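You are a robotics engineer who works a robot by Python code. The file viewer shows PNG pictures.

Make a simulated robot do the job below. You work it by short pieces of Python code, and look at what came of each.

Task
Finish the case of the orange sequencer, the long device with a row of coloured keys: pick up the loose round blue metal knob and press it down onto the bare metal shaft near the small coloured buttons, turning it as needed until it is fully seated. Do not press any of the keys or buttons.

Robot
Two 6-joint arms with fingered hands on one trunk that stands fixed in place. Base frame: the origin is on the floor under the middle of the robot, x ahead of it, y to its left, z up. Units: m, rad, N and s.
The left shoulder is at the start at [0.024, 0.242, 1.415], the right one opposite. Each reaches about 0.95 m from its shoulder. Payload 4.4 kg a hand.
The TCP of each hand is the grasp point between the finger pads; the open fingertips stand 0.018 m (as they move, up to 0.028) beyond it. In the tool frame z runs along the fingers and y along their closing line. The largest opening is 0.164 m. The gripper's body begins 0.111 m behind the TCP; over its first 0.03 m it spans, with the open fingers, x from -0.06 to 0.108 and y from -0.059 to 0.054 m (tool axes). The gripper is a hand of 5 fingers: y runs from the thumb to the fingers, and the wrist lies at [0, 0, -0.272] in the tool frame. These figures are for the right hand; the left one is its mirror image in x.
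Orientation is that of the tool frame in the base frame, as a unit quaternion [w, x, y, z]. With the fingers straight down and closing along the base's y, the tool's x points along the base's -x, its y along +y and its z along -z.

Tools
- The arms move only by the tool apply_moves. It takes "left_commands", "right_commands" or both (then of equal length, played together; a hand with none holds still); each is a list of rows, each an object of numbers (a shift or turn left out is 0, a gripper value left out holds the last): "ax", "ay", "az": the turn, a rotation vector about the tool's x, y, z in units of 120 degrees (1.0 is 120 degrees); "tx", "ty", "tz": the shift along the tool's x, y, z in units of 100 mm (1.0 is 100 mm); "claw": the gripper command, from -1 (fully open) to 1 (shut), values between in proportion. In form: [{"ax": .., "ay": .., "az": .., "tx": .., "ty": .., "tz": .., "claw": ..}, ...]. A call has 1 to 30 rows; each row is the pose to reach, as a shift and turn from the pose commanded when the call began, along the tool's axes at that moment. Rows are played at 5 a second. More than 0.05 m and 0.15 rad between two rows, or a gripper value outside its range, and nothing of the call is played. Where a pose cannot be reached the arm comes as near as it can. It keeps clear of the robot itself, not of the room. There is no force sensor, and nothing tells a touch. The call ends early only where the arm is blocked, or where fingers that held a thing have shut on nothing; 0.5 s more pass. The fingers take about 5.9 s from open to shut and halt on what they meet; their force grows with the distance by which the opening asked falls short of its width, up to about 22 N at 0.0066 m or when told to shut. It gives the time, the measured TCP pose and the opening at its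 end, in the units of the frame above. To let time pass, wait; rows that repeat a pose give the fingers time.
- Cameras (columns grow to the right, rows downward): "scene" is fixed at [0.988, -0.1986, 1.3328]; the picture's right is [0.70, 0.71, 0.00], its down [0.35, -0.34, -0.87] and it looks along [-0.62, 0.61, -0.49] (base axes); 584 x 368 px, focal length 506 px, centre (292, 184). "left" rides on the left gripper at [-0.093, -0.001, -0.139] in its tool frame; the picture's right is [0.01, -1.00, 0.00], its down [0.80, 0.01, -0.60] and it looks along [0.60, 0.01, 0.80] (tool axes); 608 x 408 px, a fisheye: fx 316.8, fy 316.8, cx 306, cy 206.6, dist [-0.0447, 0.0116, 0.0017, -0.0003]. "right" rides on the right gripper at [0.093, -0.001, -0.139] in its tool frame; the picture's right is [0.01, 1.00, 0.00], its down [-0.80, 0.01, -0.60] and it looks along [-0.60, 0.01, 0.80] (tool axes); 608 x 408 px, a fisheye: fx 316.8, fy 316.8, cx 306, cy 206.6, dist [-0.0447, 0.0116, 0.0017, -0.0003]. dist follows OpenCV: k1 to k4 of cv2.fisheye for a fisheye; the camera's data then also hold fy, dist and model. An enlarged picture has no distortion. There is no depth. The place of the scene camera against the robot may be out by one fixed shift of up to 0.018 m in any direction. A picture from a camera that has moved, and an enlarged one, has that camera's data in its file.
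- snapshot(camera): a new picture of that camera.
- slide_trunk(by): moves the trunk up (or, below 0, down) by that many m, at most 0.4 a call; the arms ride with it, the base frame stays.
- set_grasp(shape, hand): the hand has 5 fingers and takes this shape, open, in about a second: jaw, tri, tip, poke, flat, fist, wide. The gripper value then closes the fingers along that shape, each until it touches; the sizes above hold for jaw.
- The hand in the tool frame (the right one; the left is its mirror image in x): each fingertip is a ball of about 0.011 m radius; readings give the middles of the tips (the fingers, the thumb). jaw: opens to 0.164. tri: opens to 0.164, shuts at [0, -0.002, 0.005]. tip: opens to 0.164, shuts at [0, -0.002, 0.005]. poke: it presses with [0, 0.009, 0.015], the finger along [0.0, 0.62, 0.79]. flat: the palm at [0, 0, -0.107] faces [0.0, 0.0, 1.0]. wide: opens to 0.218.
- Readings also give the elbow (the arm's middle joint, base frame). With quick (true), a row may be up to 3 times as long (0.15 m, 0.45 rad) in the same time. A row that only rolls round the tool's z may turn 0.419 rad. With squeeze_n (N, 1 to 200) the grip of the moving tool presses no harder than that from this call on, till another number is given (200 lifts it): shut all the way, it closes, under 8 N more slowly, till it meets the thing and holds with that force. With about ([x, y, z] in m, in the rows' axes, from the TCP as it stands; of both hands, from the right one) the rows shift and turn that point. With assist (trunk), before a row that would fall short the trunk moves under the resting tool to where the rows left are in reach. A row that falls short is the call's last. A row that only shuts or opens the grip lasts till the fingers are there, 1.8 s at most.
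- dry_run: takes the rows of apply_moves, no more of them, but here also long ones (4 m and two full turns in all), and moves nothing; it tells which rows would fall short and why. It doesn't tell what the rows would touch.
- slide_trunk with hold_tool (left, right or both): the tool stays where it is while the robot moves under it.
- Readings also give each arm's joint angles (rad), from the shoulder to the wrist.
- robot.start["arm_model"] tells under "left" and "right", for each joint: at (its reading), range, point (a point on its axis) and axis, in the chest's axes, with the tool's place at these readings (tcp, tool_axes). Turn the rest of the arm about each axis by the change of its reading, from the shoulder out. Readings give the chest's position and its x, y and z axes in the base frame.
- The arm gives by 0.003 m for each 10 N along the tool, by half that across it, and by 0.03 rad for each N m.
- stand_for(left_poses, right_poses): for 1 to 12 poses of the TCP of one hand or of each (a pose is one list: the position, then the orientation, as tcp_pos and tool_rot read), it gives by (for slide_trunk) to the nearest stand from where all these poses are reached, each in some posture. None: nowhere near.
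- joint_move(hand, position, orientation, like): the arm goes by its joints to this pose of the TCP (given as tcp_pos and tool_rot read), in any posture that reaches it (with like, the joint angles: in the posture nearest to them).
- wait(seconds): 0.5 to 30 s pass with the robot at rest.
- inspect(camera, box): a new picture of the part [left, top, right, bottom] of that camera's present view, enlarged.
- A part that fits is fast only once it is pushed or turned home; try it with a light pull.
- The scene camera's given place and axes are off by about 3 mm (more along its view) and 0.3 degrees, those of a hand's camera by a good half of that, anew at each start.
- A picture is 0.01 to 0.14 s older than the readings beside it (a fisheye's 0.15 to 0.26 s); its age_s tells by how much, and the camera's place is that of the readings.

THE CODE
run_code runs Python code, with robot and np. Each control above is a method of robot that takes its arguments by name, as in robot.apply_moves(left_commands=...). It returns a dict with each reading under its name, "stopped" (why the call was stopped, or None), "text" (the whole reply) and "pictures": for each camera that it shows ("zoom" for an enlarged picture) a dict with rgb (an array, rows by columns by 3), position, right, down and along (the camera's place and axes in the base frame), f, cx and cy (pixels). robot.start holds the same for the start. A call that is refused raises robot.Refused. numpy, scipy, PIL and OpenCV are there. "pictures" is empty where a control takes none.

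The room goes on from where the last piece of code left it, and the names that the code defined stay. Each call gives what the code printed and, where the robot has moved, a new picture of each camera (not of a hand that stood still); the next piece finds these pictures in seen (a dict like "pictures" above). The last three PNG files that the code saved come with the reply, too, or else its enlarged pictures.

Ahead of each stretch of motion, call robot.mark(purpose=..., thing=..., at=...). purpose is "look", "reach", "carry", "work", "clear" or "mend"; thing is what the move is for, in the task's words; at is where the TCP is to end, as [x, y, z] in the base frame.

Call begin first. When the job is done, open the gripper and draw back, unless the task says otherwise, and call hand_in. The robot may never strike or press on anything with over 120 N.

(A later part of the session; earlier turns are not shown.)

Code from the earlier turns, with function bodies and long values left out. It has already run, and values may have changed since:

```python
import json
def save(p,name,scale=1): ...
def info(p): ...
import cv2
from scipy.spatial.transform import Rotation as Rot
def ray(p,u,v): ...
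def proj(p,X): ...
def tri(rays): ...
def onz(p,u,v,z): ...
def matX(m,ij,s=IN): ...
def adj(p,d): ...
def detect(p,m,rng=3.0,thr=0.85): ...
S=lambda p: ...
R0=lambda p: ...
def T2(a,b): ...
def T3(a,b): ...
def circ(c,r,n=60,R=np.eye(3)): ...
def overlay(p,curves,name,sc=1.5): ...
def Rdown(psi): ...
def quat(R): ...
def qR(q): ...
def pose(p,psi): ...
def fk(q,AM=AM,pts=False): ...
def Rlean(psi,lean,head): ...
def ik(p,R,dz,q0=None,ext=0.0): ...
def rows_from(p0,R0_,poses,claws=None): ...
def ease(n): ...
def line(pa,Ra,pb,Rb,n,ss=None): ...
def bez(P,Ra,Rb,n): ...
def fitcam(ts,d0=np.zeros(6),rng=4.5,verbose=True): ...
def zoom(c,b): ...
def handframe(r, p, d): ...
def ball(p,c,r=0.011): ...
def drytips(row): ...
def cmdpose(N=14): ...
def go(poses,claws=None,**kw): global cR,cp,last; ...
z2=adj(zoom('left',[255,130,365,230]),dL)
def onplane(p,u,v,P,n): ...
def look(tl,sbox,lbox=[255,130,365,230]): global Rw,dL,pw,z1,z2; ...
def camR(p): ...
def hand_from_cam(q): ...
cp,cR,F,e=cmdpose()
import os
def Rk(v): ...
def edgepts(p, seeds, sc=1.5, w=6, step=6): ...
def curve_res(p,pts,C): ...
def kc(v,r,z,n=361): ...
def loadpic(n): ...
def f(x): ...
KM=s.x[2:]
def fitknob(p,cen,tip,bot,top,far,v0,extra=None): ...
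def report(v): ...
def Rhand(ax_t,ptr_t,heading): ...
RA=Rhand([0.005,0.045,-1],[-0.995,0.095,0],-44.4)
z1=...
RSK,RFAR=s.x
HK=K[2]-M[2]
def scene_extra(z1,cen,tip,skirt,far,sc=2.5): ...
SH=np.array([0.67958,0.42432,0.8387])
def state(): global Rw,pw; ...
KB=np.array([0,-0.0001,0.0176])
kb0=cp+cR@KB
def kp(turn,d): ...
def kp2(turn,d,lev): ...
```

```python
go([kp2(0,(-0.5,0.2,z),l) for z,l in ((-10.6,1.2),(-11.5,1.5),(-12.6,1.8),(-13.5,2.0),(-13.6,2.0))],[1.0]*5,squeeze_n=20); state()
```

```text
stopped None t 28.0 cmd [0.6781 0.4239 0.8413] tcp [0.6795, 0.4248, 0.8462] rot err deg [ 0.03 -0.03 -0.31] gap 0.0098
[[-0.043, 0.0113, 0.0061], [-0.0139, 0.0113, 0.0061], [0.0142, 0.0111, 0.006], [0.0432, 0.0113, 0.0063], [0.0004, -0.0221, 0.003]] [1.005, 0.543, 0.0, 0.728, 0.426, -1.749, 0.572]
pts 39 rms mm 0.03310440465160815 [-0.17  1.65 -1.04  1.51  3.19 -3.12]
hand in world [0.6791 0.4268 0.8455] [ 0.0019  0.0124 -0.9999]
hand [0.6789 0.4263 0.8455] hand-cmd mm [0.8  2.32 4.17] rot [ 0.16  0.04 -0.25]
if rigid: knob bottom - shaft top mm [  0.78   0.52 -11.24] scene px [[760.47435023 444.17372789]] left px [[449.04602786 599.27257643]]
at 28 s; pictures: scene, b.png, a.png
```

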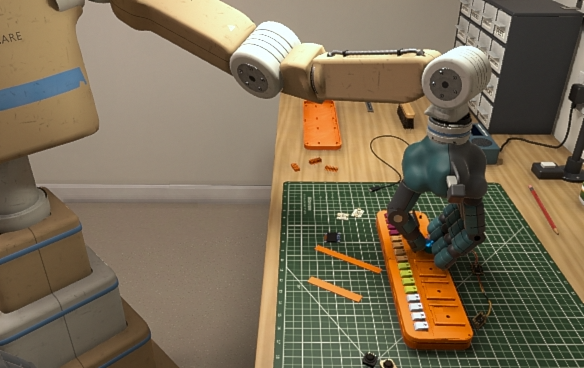

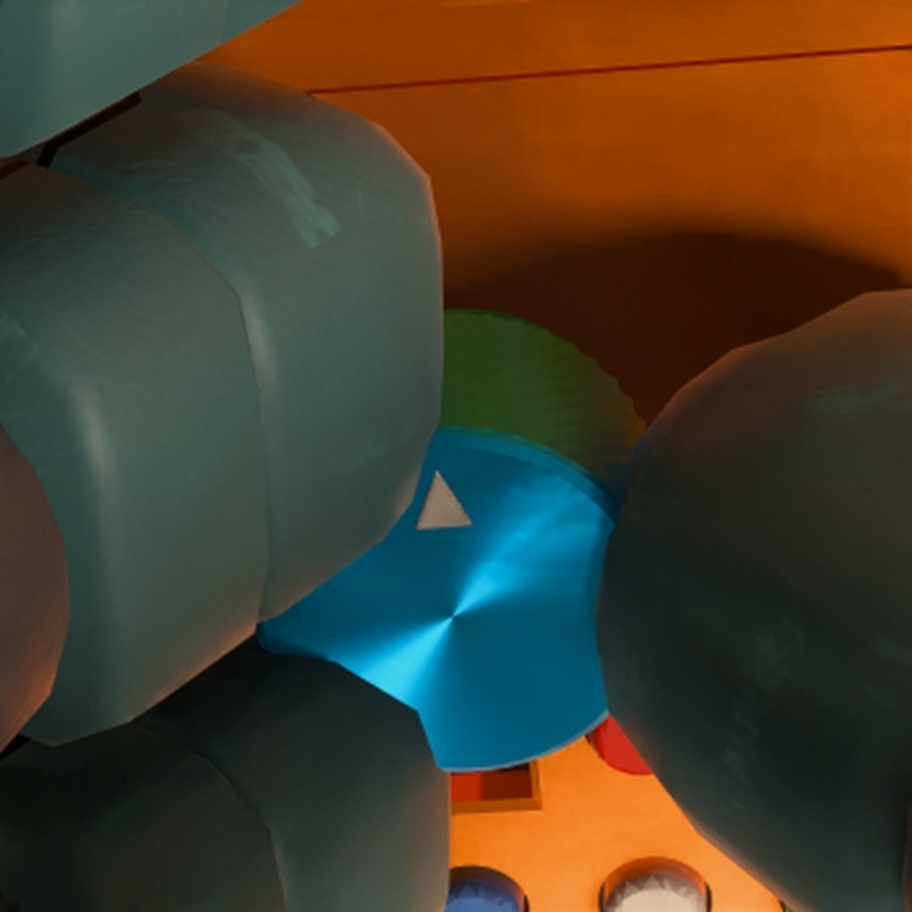

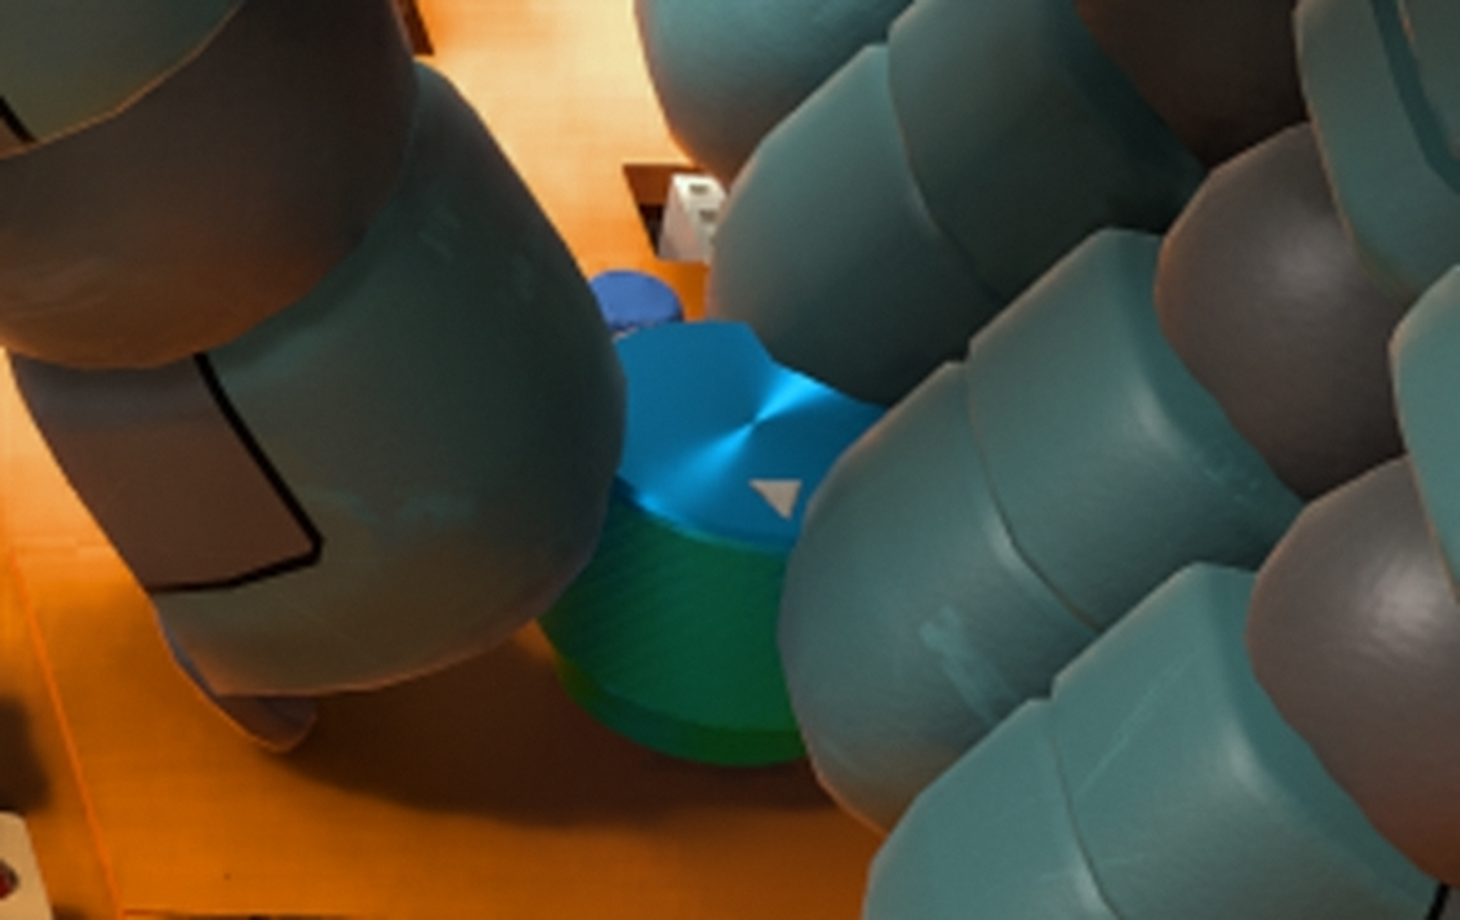

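```python
zP=z1
robot.mark(purpose='work',thing='blue metal knob, light pull to check the fit',at=[float(cp[0]),float(cp[1]),0.8496])
go([kp2(0,(x,y,z),l) for x,y,z,l in ((-0.4,0.2,-11.5,1.2),(-0.3,0.3,-9,0.5),(-0.3,0.3,-7,0.2),(-0.3,0.3,-6,0.2),(-0.3,0.3,-5.35,0.2),(-0.3,0.3,-5.3,0.2))]); state()
```

```text
stopped None t 29.4 cmd [0.6779 0.4237 0.8496] tcp [0.6786, 0.4235, 0.8496] rot err deg [0.08 0.15 0.06] gap 0.0098
[[-0.043, 0.0113, 0.0061], [-0.0139, 0.0113, 0.0061], [0.0142, 0.0111, 0.006], [0.0432, 0.0113, 0.0063], [0.0004, -0.0221, 0.003]] [0.969, 0.543, 0.0, 0.817, 0.422, -1.772, 0.602]
pts 38 rms mm 0.03408980480267814 [-0.18  2.69 -1.44  1.59  1.22 -0.2 ]
hand in world [0.6783 0.4264 0.8483] [ 0.0247  0.0336 -0.9991]
hand [0.6775 0.4256 0.8465] hand-cmd mm [-0.36  1.89 -3.06] rot [-0.05  0.24  0.08]
if rigid: knob bottom - shaft top mm [ -0.23   0.14 -10.17] scene px [[734.28790384 421.76699366]] left px [[448.8608958  599.16046768]]
at 29 s; pictures: scene, b.png, a.png
```

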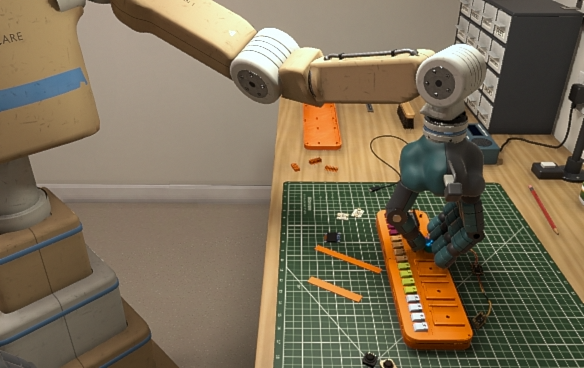

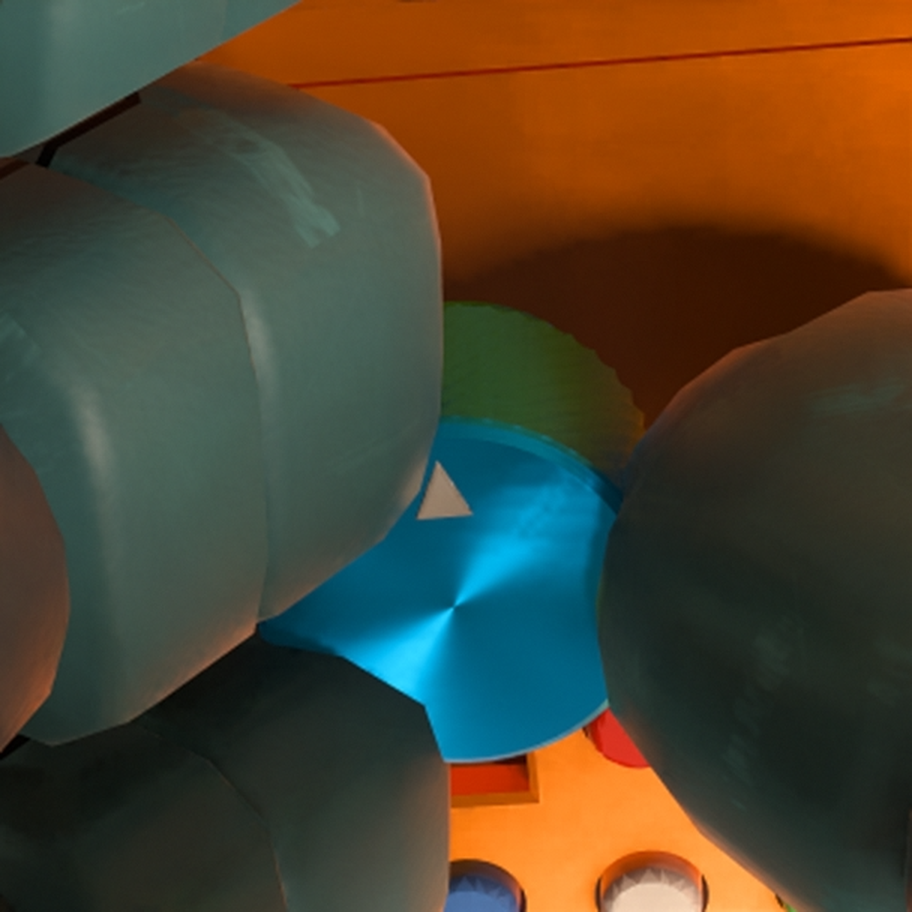

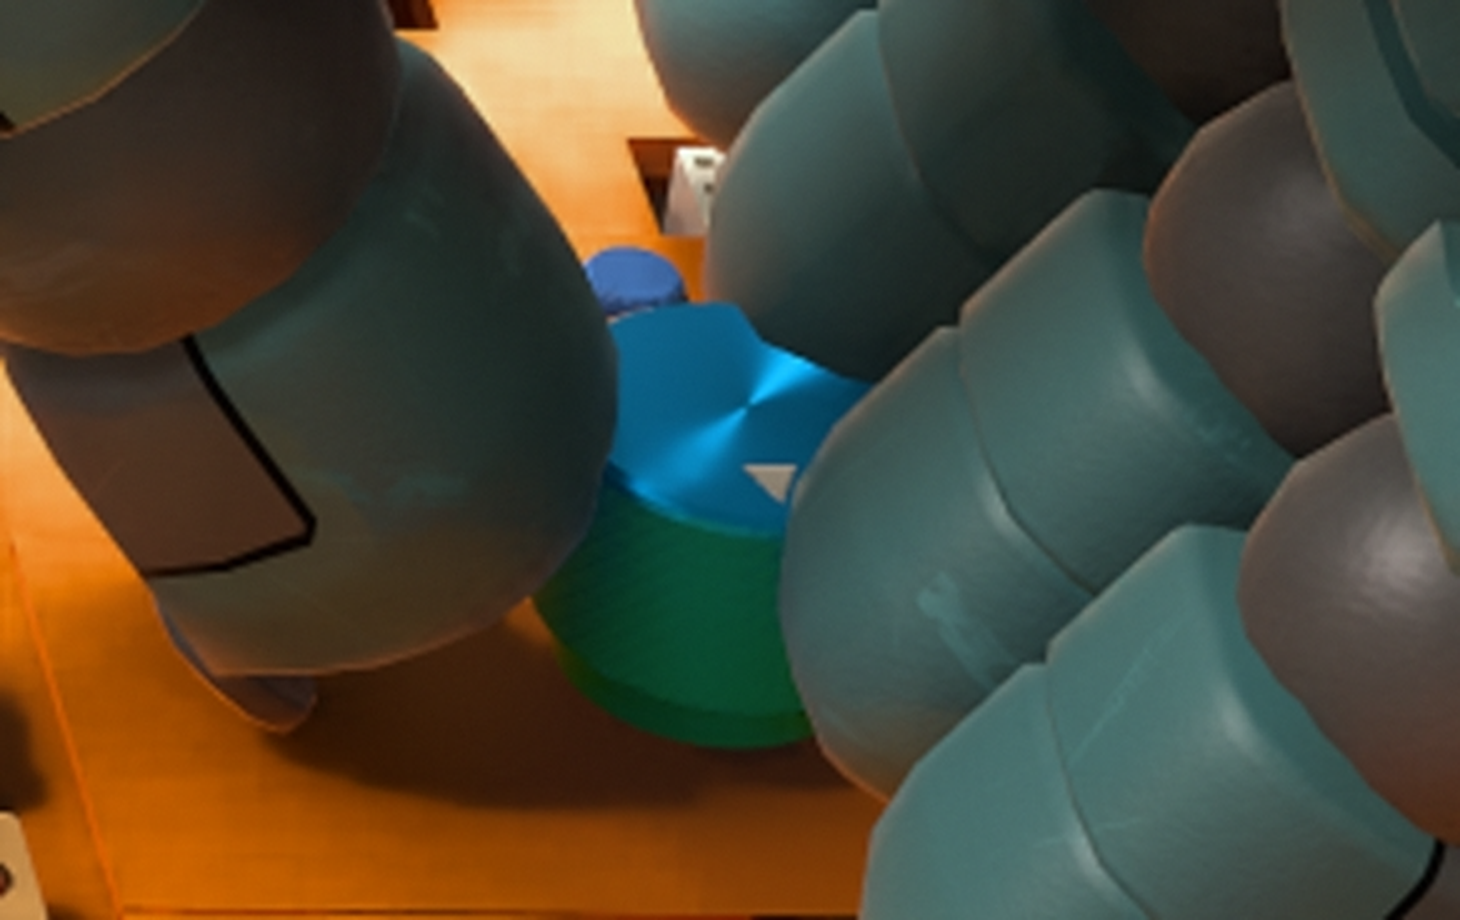

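```python
robot.mark(purpose='clear',thing='blue metal knob',at=[0.62,0.39,0.96])
Pd=kp2(0,(-0.5,0.1,-7.0),0.3)
go([kp2(0,(-0.4,0.2,-6.3),0.25),Pd,Pd],[None,None,0.73]); state()
```

```text
stopped None t 31.3 cmd [0.6777 0.4235 0.8479] tcp [0.6783, 0.4244, 0.8483] rot err deg [0.15 0.07 0.06] gap 0.0228
[[-0.0435, 0.0222, 0.0059], [-0.0143, 0.022, 0.0064], [0.0142, 0.0225, 0.0062], [0.0428, 0.0221, 0.006], [-0.0001, -0.0266, 0.0026]] [0.967, 0.543, 0.0, 0.819, 0.422, -1.772, 0.602]
pts 41 rms mm 0.03396944246113885 [-0.65  1.99 -1.36  0.96  0.79 -1.89]
hand in world [0.6777 0.4266 0.8471] [ 0.0252  0.033  -0.9991]
hand [0.6779 0.425  0.8474] hand-cmd mm [ 0.2   1.53 -0.43] rot [-0.04  0.18  0.01]
if rigid: knob bottom - shaft top mm [ 0.15 -0.41 -9.24] scene px [[737.34605609 414.87570483]] left px [[448.38573567 599.37349114]]
at 31 s; pictures: scene, left, b.png, a.png
```

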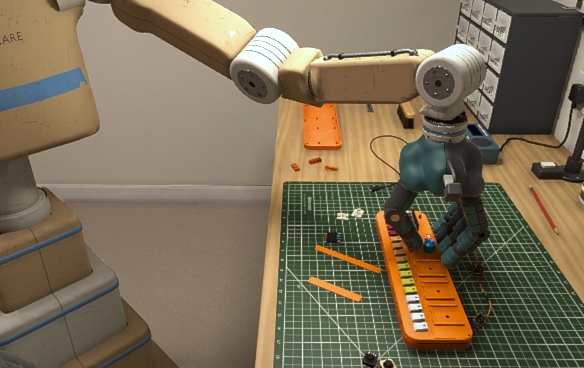

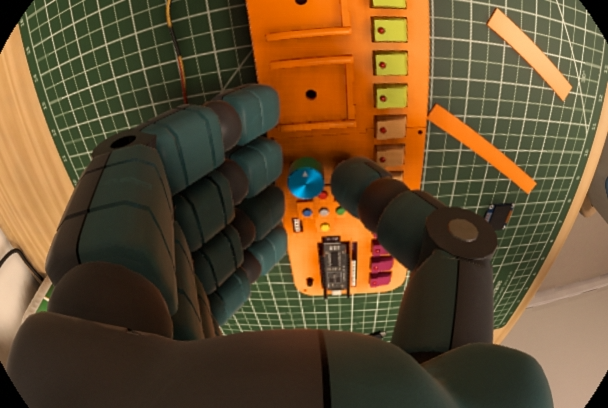

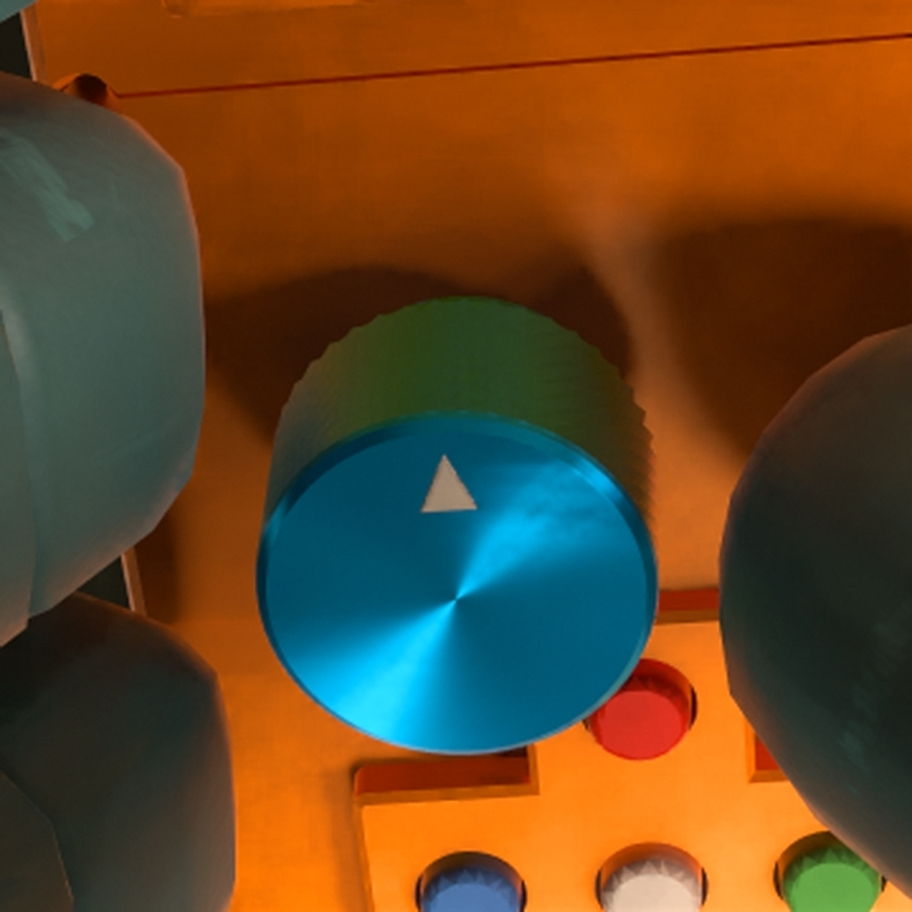

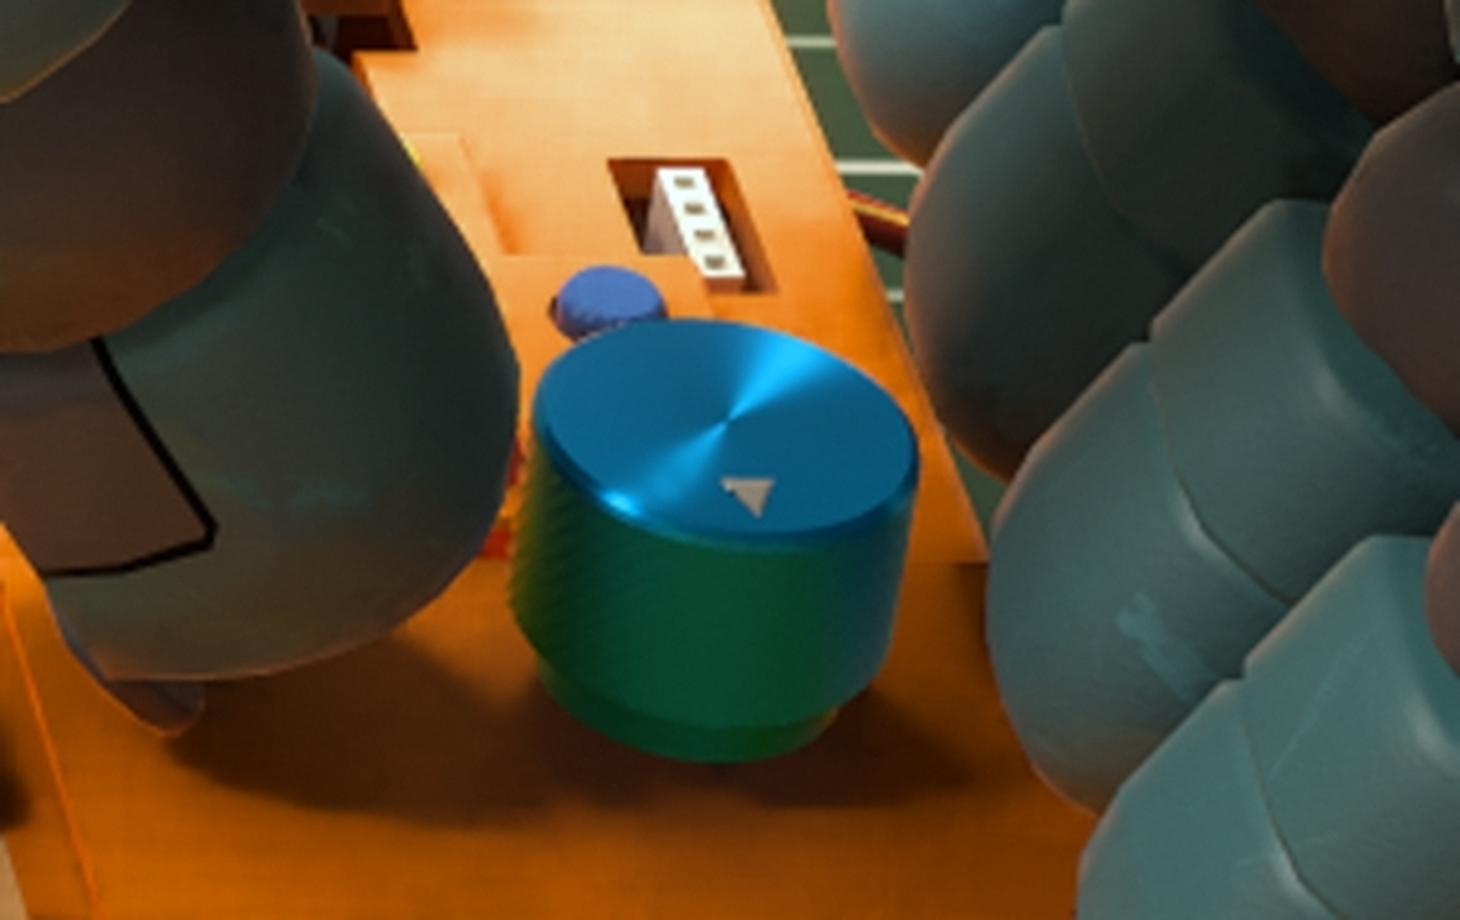

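```python
fl=[f[:-5] for f in sorted(os.listdir('pics')) if f.endswith('zoom.json') and abs(json.load(open('pics/'+f))['f']-z2['f'])<0.2]
fs=[f[:-5] for f in sorted(os.listdir('pics')) if f.endswith('zoom.json') and abs(json.load(open('pics/'+f))['f']-z1['f'])<0.2 and abs(json.load(open('pics/'+f))['cy']-z1['cy'])<0.2]
print(fl,fs)
zn=S(zoom('scene',[412,238,444,258])); zw=zoom('scene',[370,200,470,270])
def shift(a,b,box,m=25):
    x0,y0,x1,y1=box; A=a['rgb'].astype(np.float32);B=b['rgb'].astype(np.float32)
    g=lambda I:cv2.GaussianBlur(np.log(I+20),(0,0),1)-cv2.GaussianBlur(np.log(I+20),(0,0),4)
    c=cv2.matchTemplate(g(B)[y0-m:y1+m,x0-m:x1+m],g(A)[y0:y1,x0:x1],cv2.TM_CCOEFF_NORMED); y,x=np.unravel_index(c.argmax(),c.shape)
    dx=0.5*(c[y,x-1]-c[y,x+1])/(c[y,x-1]-2*c[y,x]+c[y,x+1]); dy=0.5*(c[y-1,x]-c[y+1,x])/(c[y-1,x]-2*c[y,x]+c[y+1,x])
    return np.round([x-m+dx,y-m+dy,c.max()],2)
print('connector shift px (x2.5)',shift(loadpic(fs[4]),z1,(242,58,286,100))*[2.5,2.5,1])
X,e=tri([ray(z1,727/2.5,421/2.5),ray(z2,457/1.5,598/1.5)]); print((X-SH-[0,0,HK])*1000,e)
print('cross corner now',onz(z2,537/1.5,792/1.5,0.82846),'was [0.66919 0.43212]')
d=onz(z2,444/1.5,455/1.5,X[2])-onz(z2,457/1.5,598/1.5,X[2]); print('pointer',np.degrees(np.arctan2(d[1],d[0])))
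d=onz(z2,122/1.5,95/1.5,0.8268)-onz(z2,910/1.5,34/1.5,0.8268); print('seam normal',np.degrees(np.arctan2(d[1],d[0]))-90)
v=np.r_[X,0,0,0]
cs=[kc(v,*KM[0:2]),kc(v,RSK,-HK),kc(v,*KM[4:6])]
overlay(z1,cs,'a.png',2.5);overlay(z2,cs,'b.png')
```

```text
['006_zoom', '021_zoom', '022_zoom', '023_zoom', '026_zoom', '030_zoom', '032_zoom', '035_zoom', '100_zoom', '101_zoom', '102_zoom', '103_zoom', '104_zoom', '105_zoom', '112_zoom', '113_zoom', '214_zoom', '225_zoom', '226_zoom', '229_zoom', '237_zoom', '238_zoom', '241_zoom', '250_zoom', '251_zoom', '254_zoom', '263_zoom', '264_zoom', '267_zoom', '276_zoom', '277_zoom', '280_zoom', '289_zoom', '290_zoom', '293_zoom', '302_zoom', '303_zoom', '306_zoom', '315_zoom', '316_zoom', '319_zoom', '328_zoom', '329_zoom', '332_zoom', '341_zoom', '342_zoom', '345_zoom', '354_zoom', '355_zoom', '358_zoom'] ['253_zoom', '266_zoom', '279_zoom', '292_zoom', '305_zoom', '318_zoom', '331_zoom', '344_zoom', '357_zoom']
connector shift px (x2.5) [-9.2  -1.35  0.93]
[ -0.2182788   -0.36558442 -10.0037787 ] [6.12563846969251e-06, 6.125638469596843e-06]
cross corner now [0.66099172 0.44002436 0.82846   ] was [0.66919 0.43212]
pointer -46.23173761744877
seam normal -44.91963995266719
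at 31 s; pictures: a.png, b.png
```

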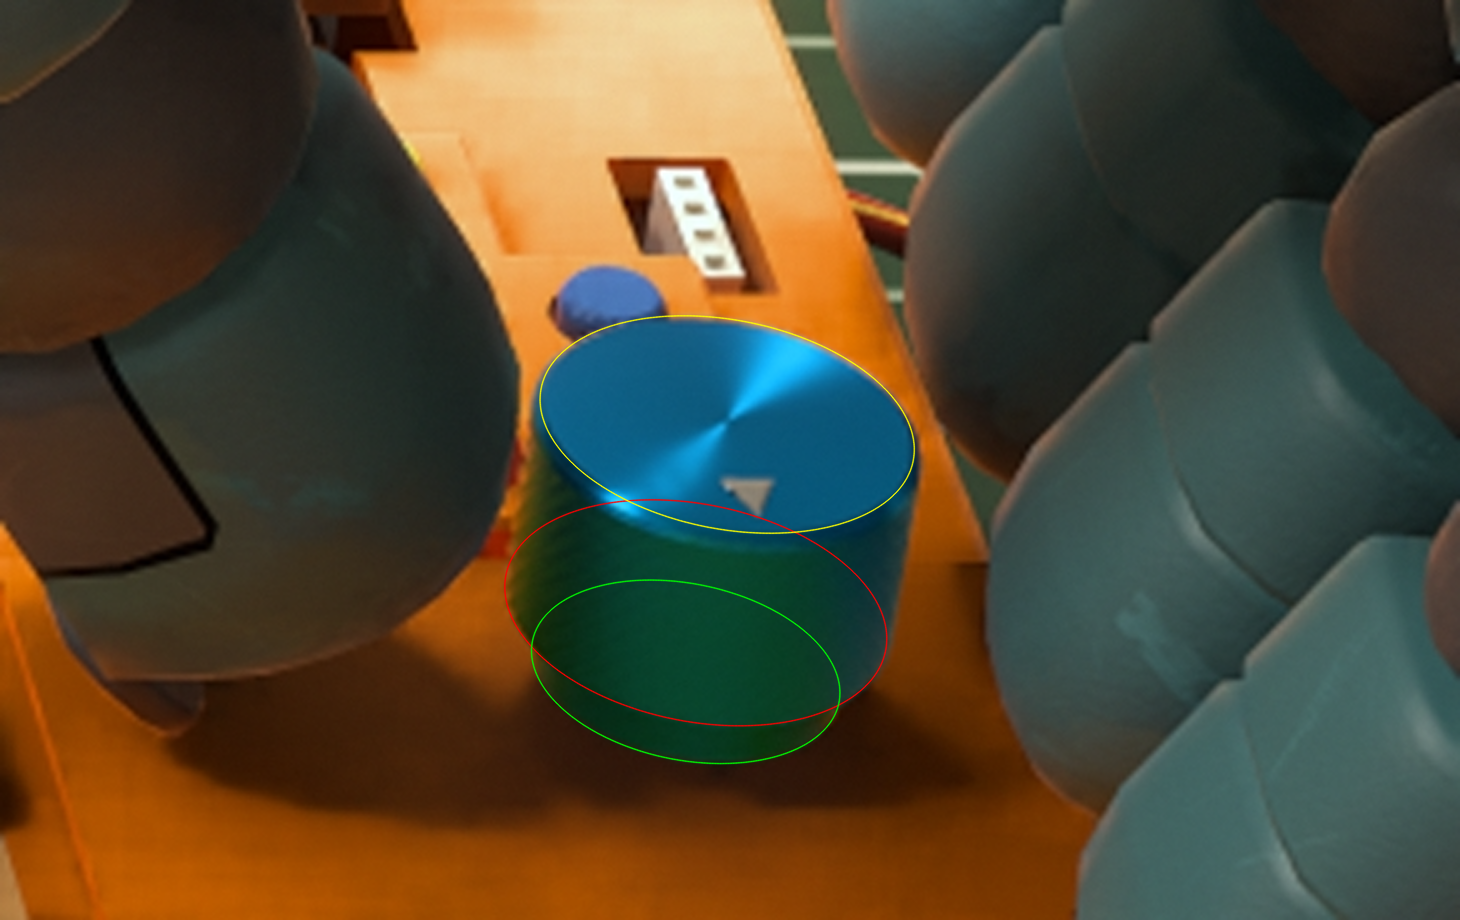

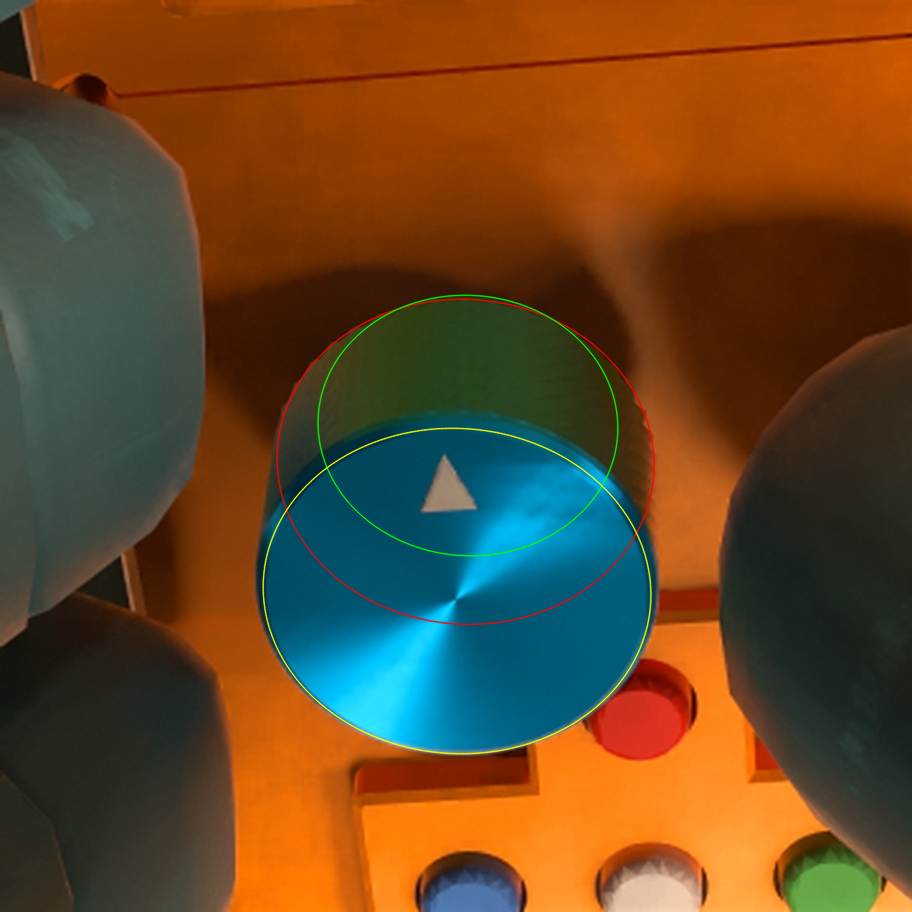

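```python
yh=cR[:,1]*[1,1,0]
end=np.array([0.60,0.42,0.975])
P=[(cp+yh*0.002+[0,0,0.004],cR),(cp+yh*0.003+[0,0,0.013],cR)]
P+=bez([P[-1][0],P[-1][0]+[0,0,0.10],end],cR,Rlean(42,6,15),13)
cl=[None]*4+[0.73-0.075*(k+1) for k in range(11)]
d=robot.dry_run(left_commands=rows_from(cp,cR,P,cl)); print(d['text'],np.round([p for p,R in P],3))
if d['text'].startswith('every'):
    robot.mark(purpose='clear',thing='blue metal knob',at=[float(x) for x in end])
    go(P,cl)
    z1=S(zoom('scene',[415,229,445,259])); save(z1,'a.png',2.5)
    save(zoom('scene',[350,195,520,360]),'b.png',1.5)
```

```text
left hand would fall short: row 10, 11, 12, 13, 14, 15 (row 10: joint 5 at its end (1 is at the shoulder); short by 0.004 m and 0.0 rad; the last pose is in reach with the trunk moved by 0.1 m; with assist the robot looks for a place from which the rows are in reach)
left fingertips at the last pose, as now bent (base frame): [[0.646, 0.403, 0.973], [0.626, 0.425, 0.972], [0.608, 0.445, 0.97], [0.588, 0.467, 0.969], [0.581, 0.403, 0.97]] [[0.679 0.425 0.852]
 [0.68  0.425 0.861]
 [0.68  0.425 0.87 ]
 [0.679 0.425 0.882]
 [0.677 0.425 0.895]
 [0.674 0.425 0.908]
 [0.67  0.425 0.921]
 [0.664 0.424 0.934]
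 [0.656 0.424 0.945]
 [0.647 0.423 0.954]
 [0.637 0.423 0.961]
 [0.627 0.422 0.967]
 [0.616 0.421 0.971]
 [0.607 0.42  0.973]
 [0.6   0.42  0.975]]
at 31 s; pictures: scene
```

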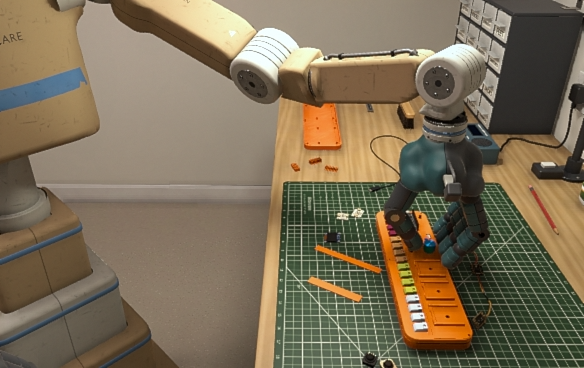

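```python
for end,lean in [([0.655,0.44,0.975],24),([0.66,0.44,0.975],30),([0.67,0.445,0.97],25),([0.68,0.445,0.97],20)]:
    P=[(cp+yh*0.002+[0,0,0.004],cR),(cp+yh*0.003+[0,0,0.013],cR)]
    P+=bez([P[-1][0],P[-1][0]+[0,0,0.08],end],cR,Rlean(42,lean,15),11)
    cl=[None]*3+[0.73-0.075*(k+1) for k in range(10)]
    d=robot.dry_run(left_commands=rows_from(cp,cR,P,cl)); print(end,lean,d['text'])
    if d['text'].startswith('every'):
        robot.mark(purpose='clear',thing='blue metal knob',at=end)
        go(P,cl)
        z1=S(zoom('scene',[415,229,445,259])); save(z1,'a.png',2.5)
        save(zoom('scene',[350,195,520,360]),'b.png',1.5)
        break
```

```text
[0.655, 0.44, 0.975] 24 every row is in reach
left fingertips at the last pose, as now bent (base frame): [[0.699, 0.423, 0.985], [0.681, 0.444, 0.98], [0.663, 0.466, 0.975], [0.645, 0.487, 0.97], [0.639, 0.424, 0.963]]
stopped None t 35.0 cmd [0.655 0.44  0.975] tcp [0.6536, 0.4404, 0.9738] rot err deg [-0.02  0.37 -0.24] gap 0.0826
[[-0.0427, 0.0533, 0.0067], [-0.0141, 0.0531, 0.0074], [0.0142, 0.0535, 0.0072], [0.0431, 0.0524, 0.0077], [-0.0001, -0.0551, 0.0032]] [0.719, 0.752, 0.0, 1.56, 0.625, -1.836, 0.876]
at 35 s; pictures: scene, left, a.png, b.png
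```

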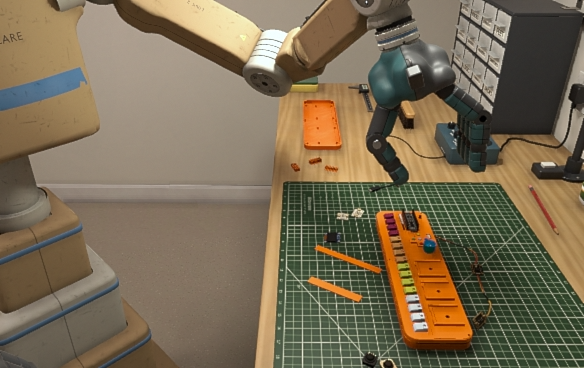

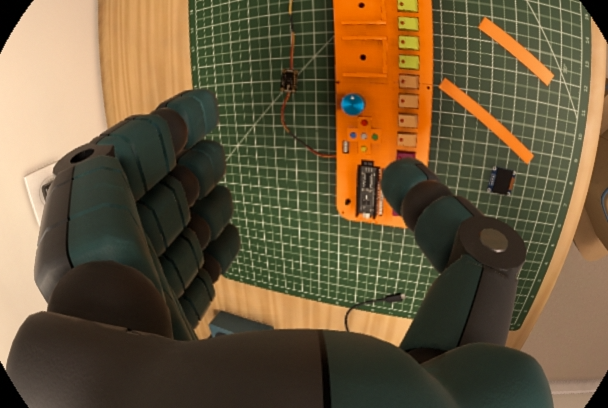

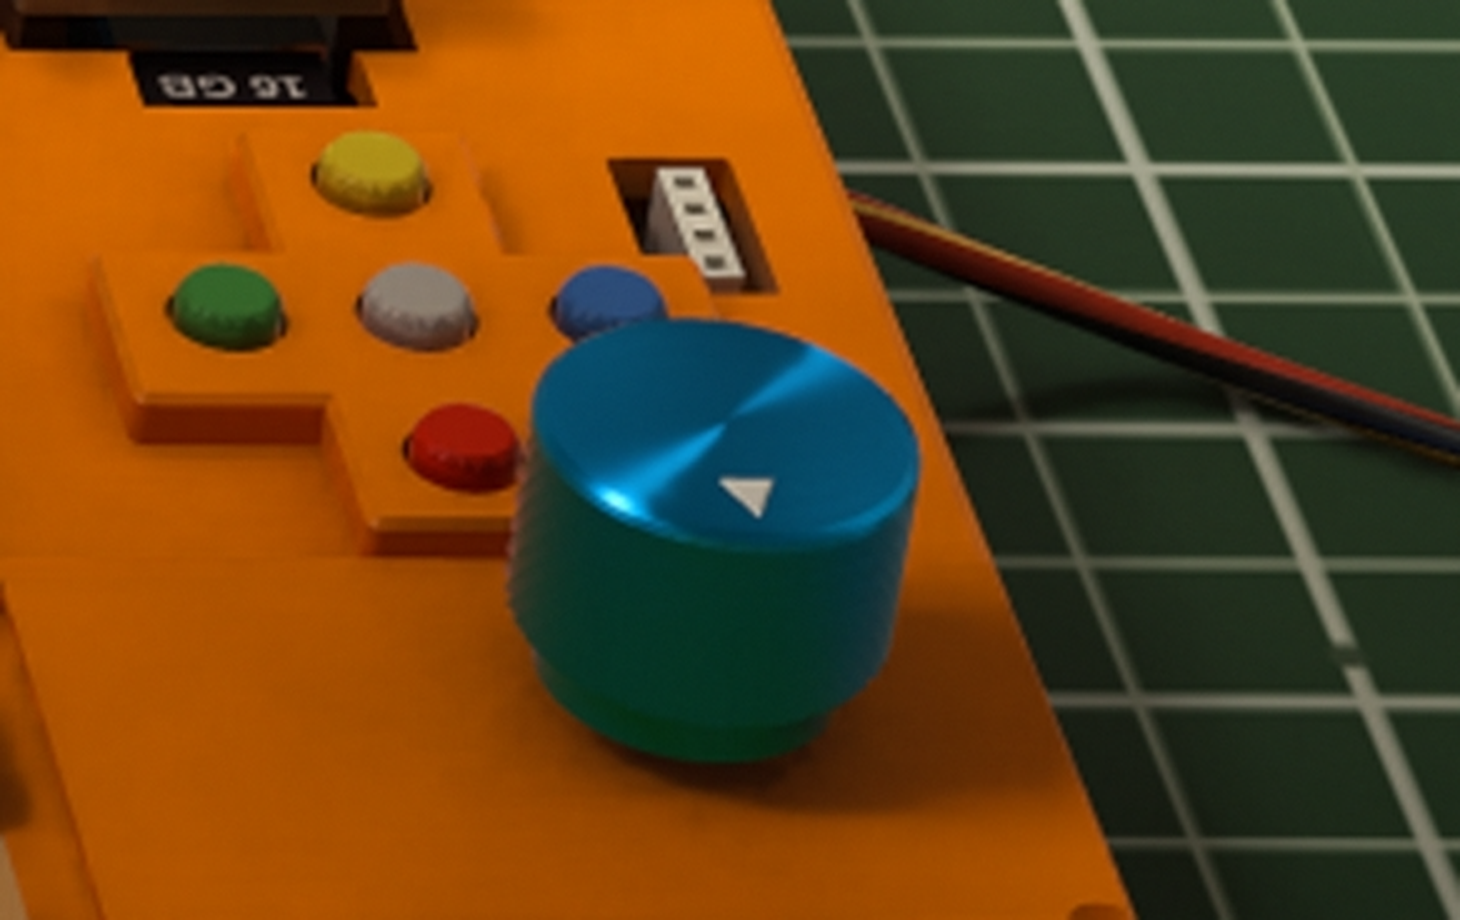

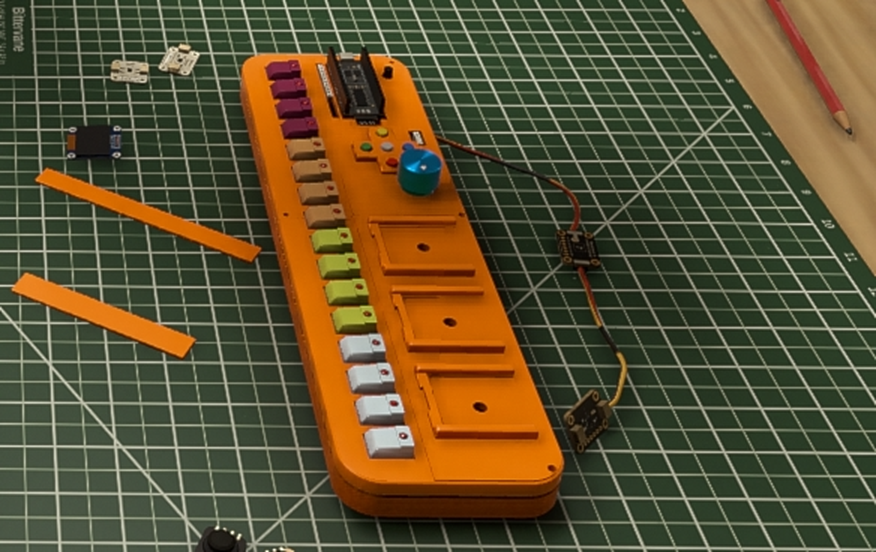

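Request:
hand_in()

```text
Handed in.
```

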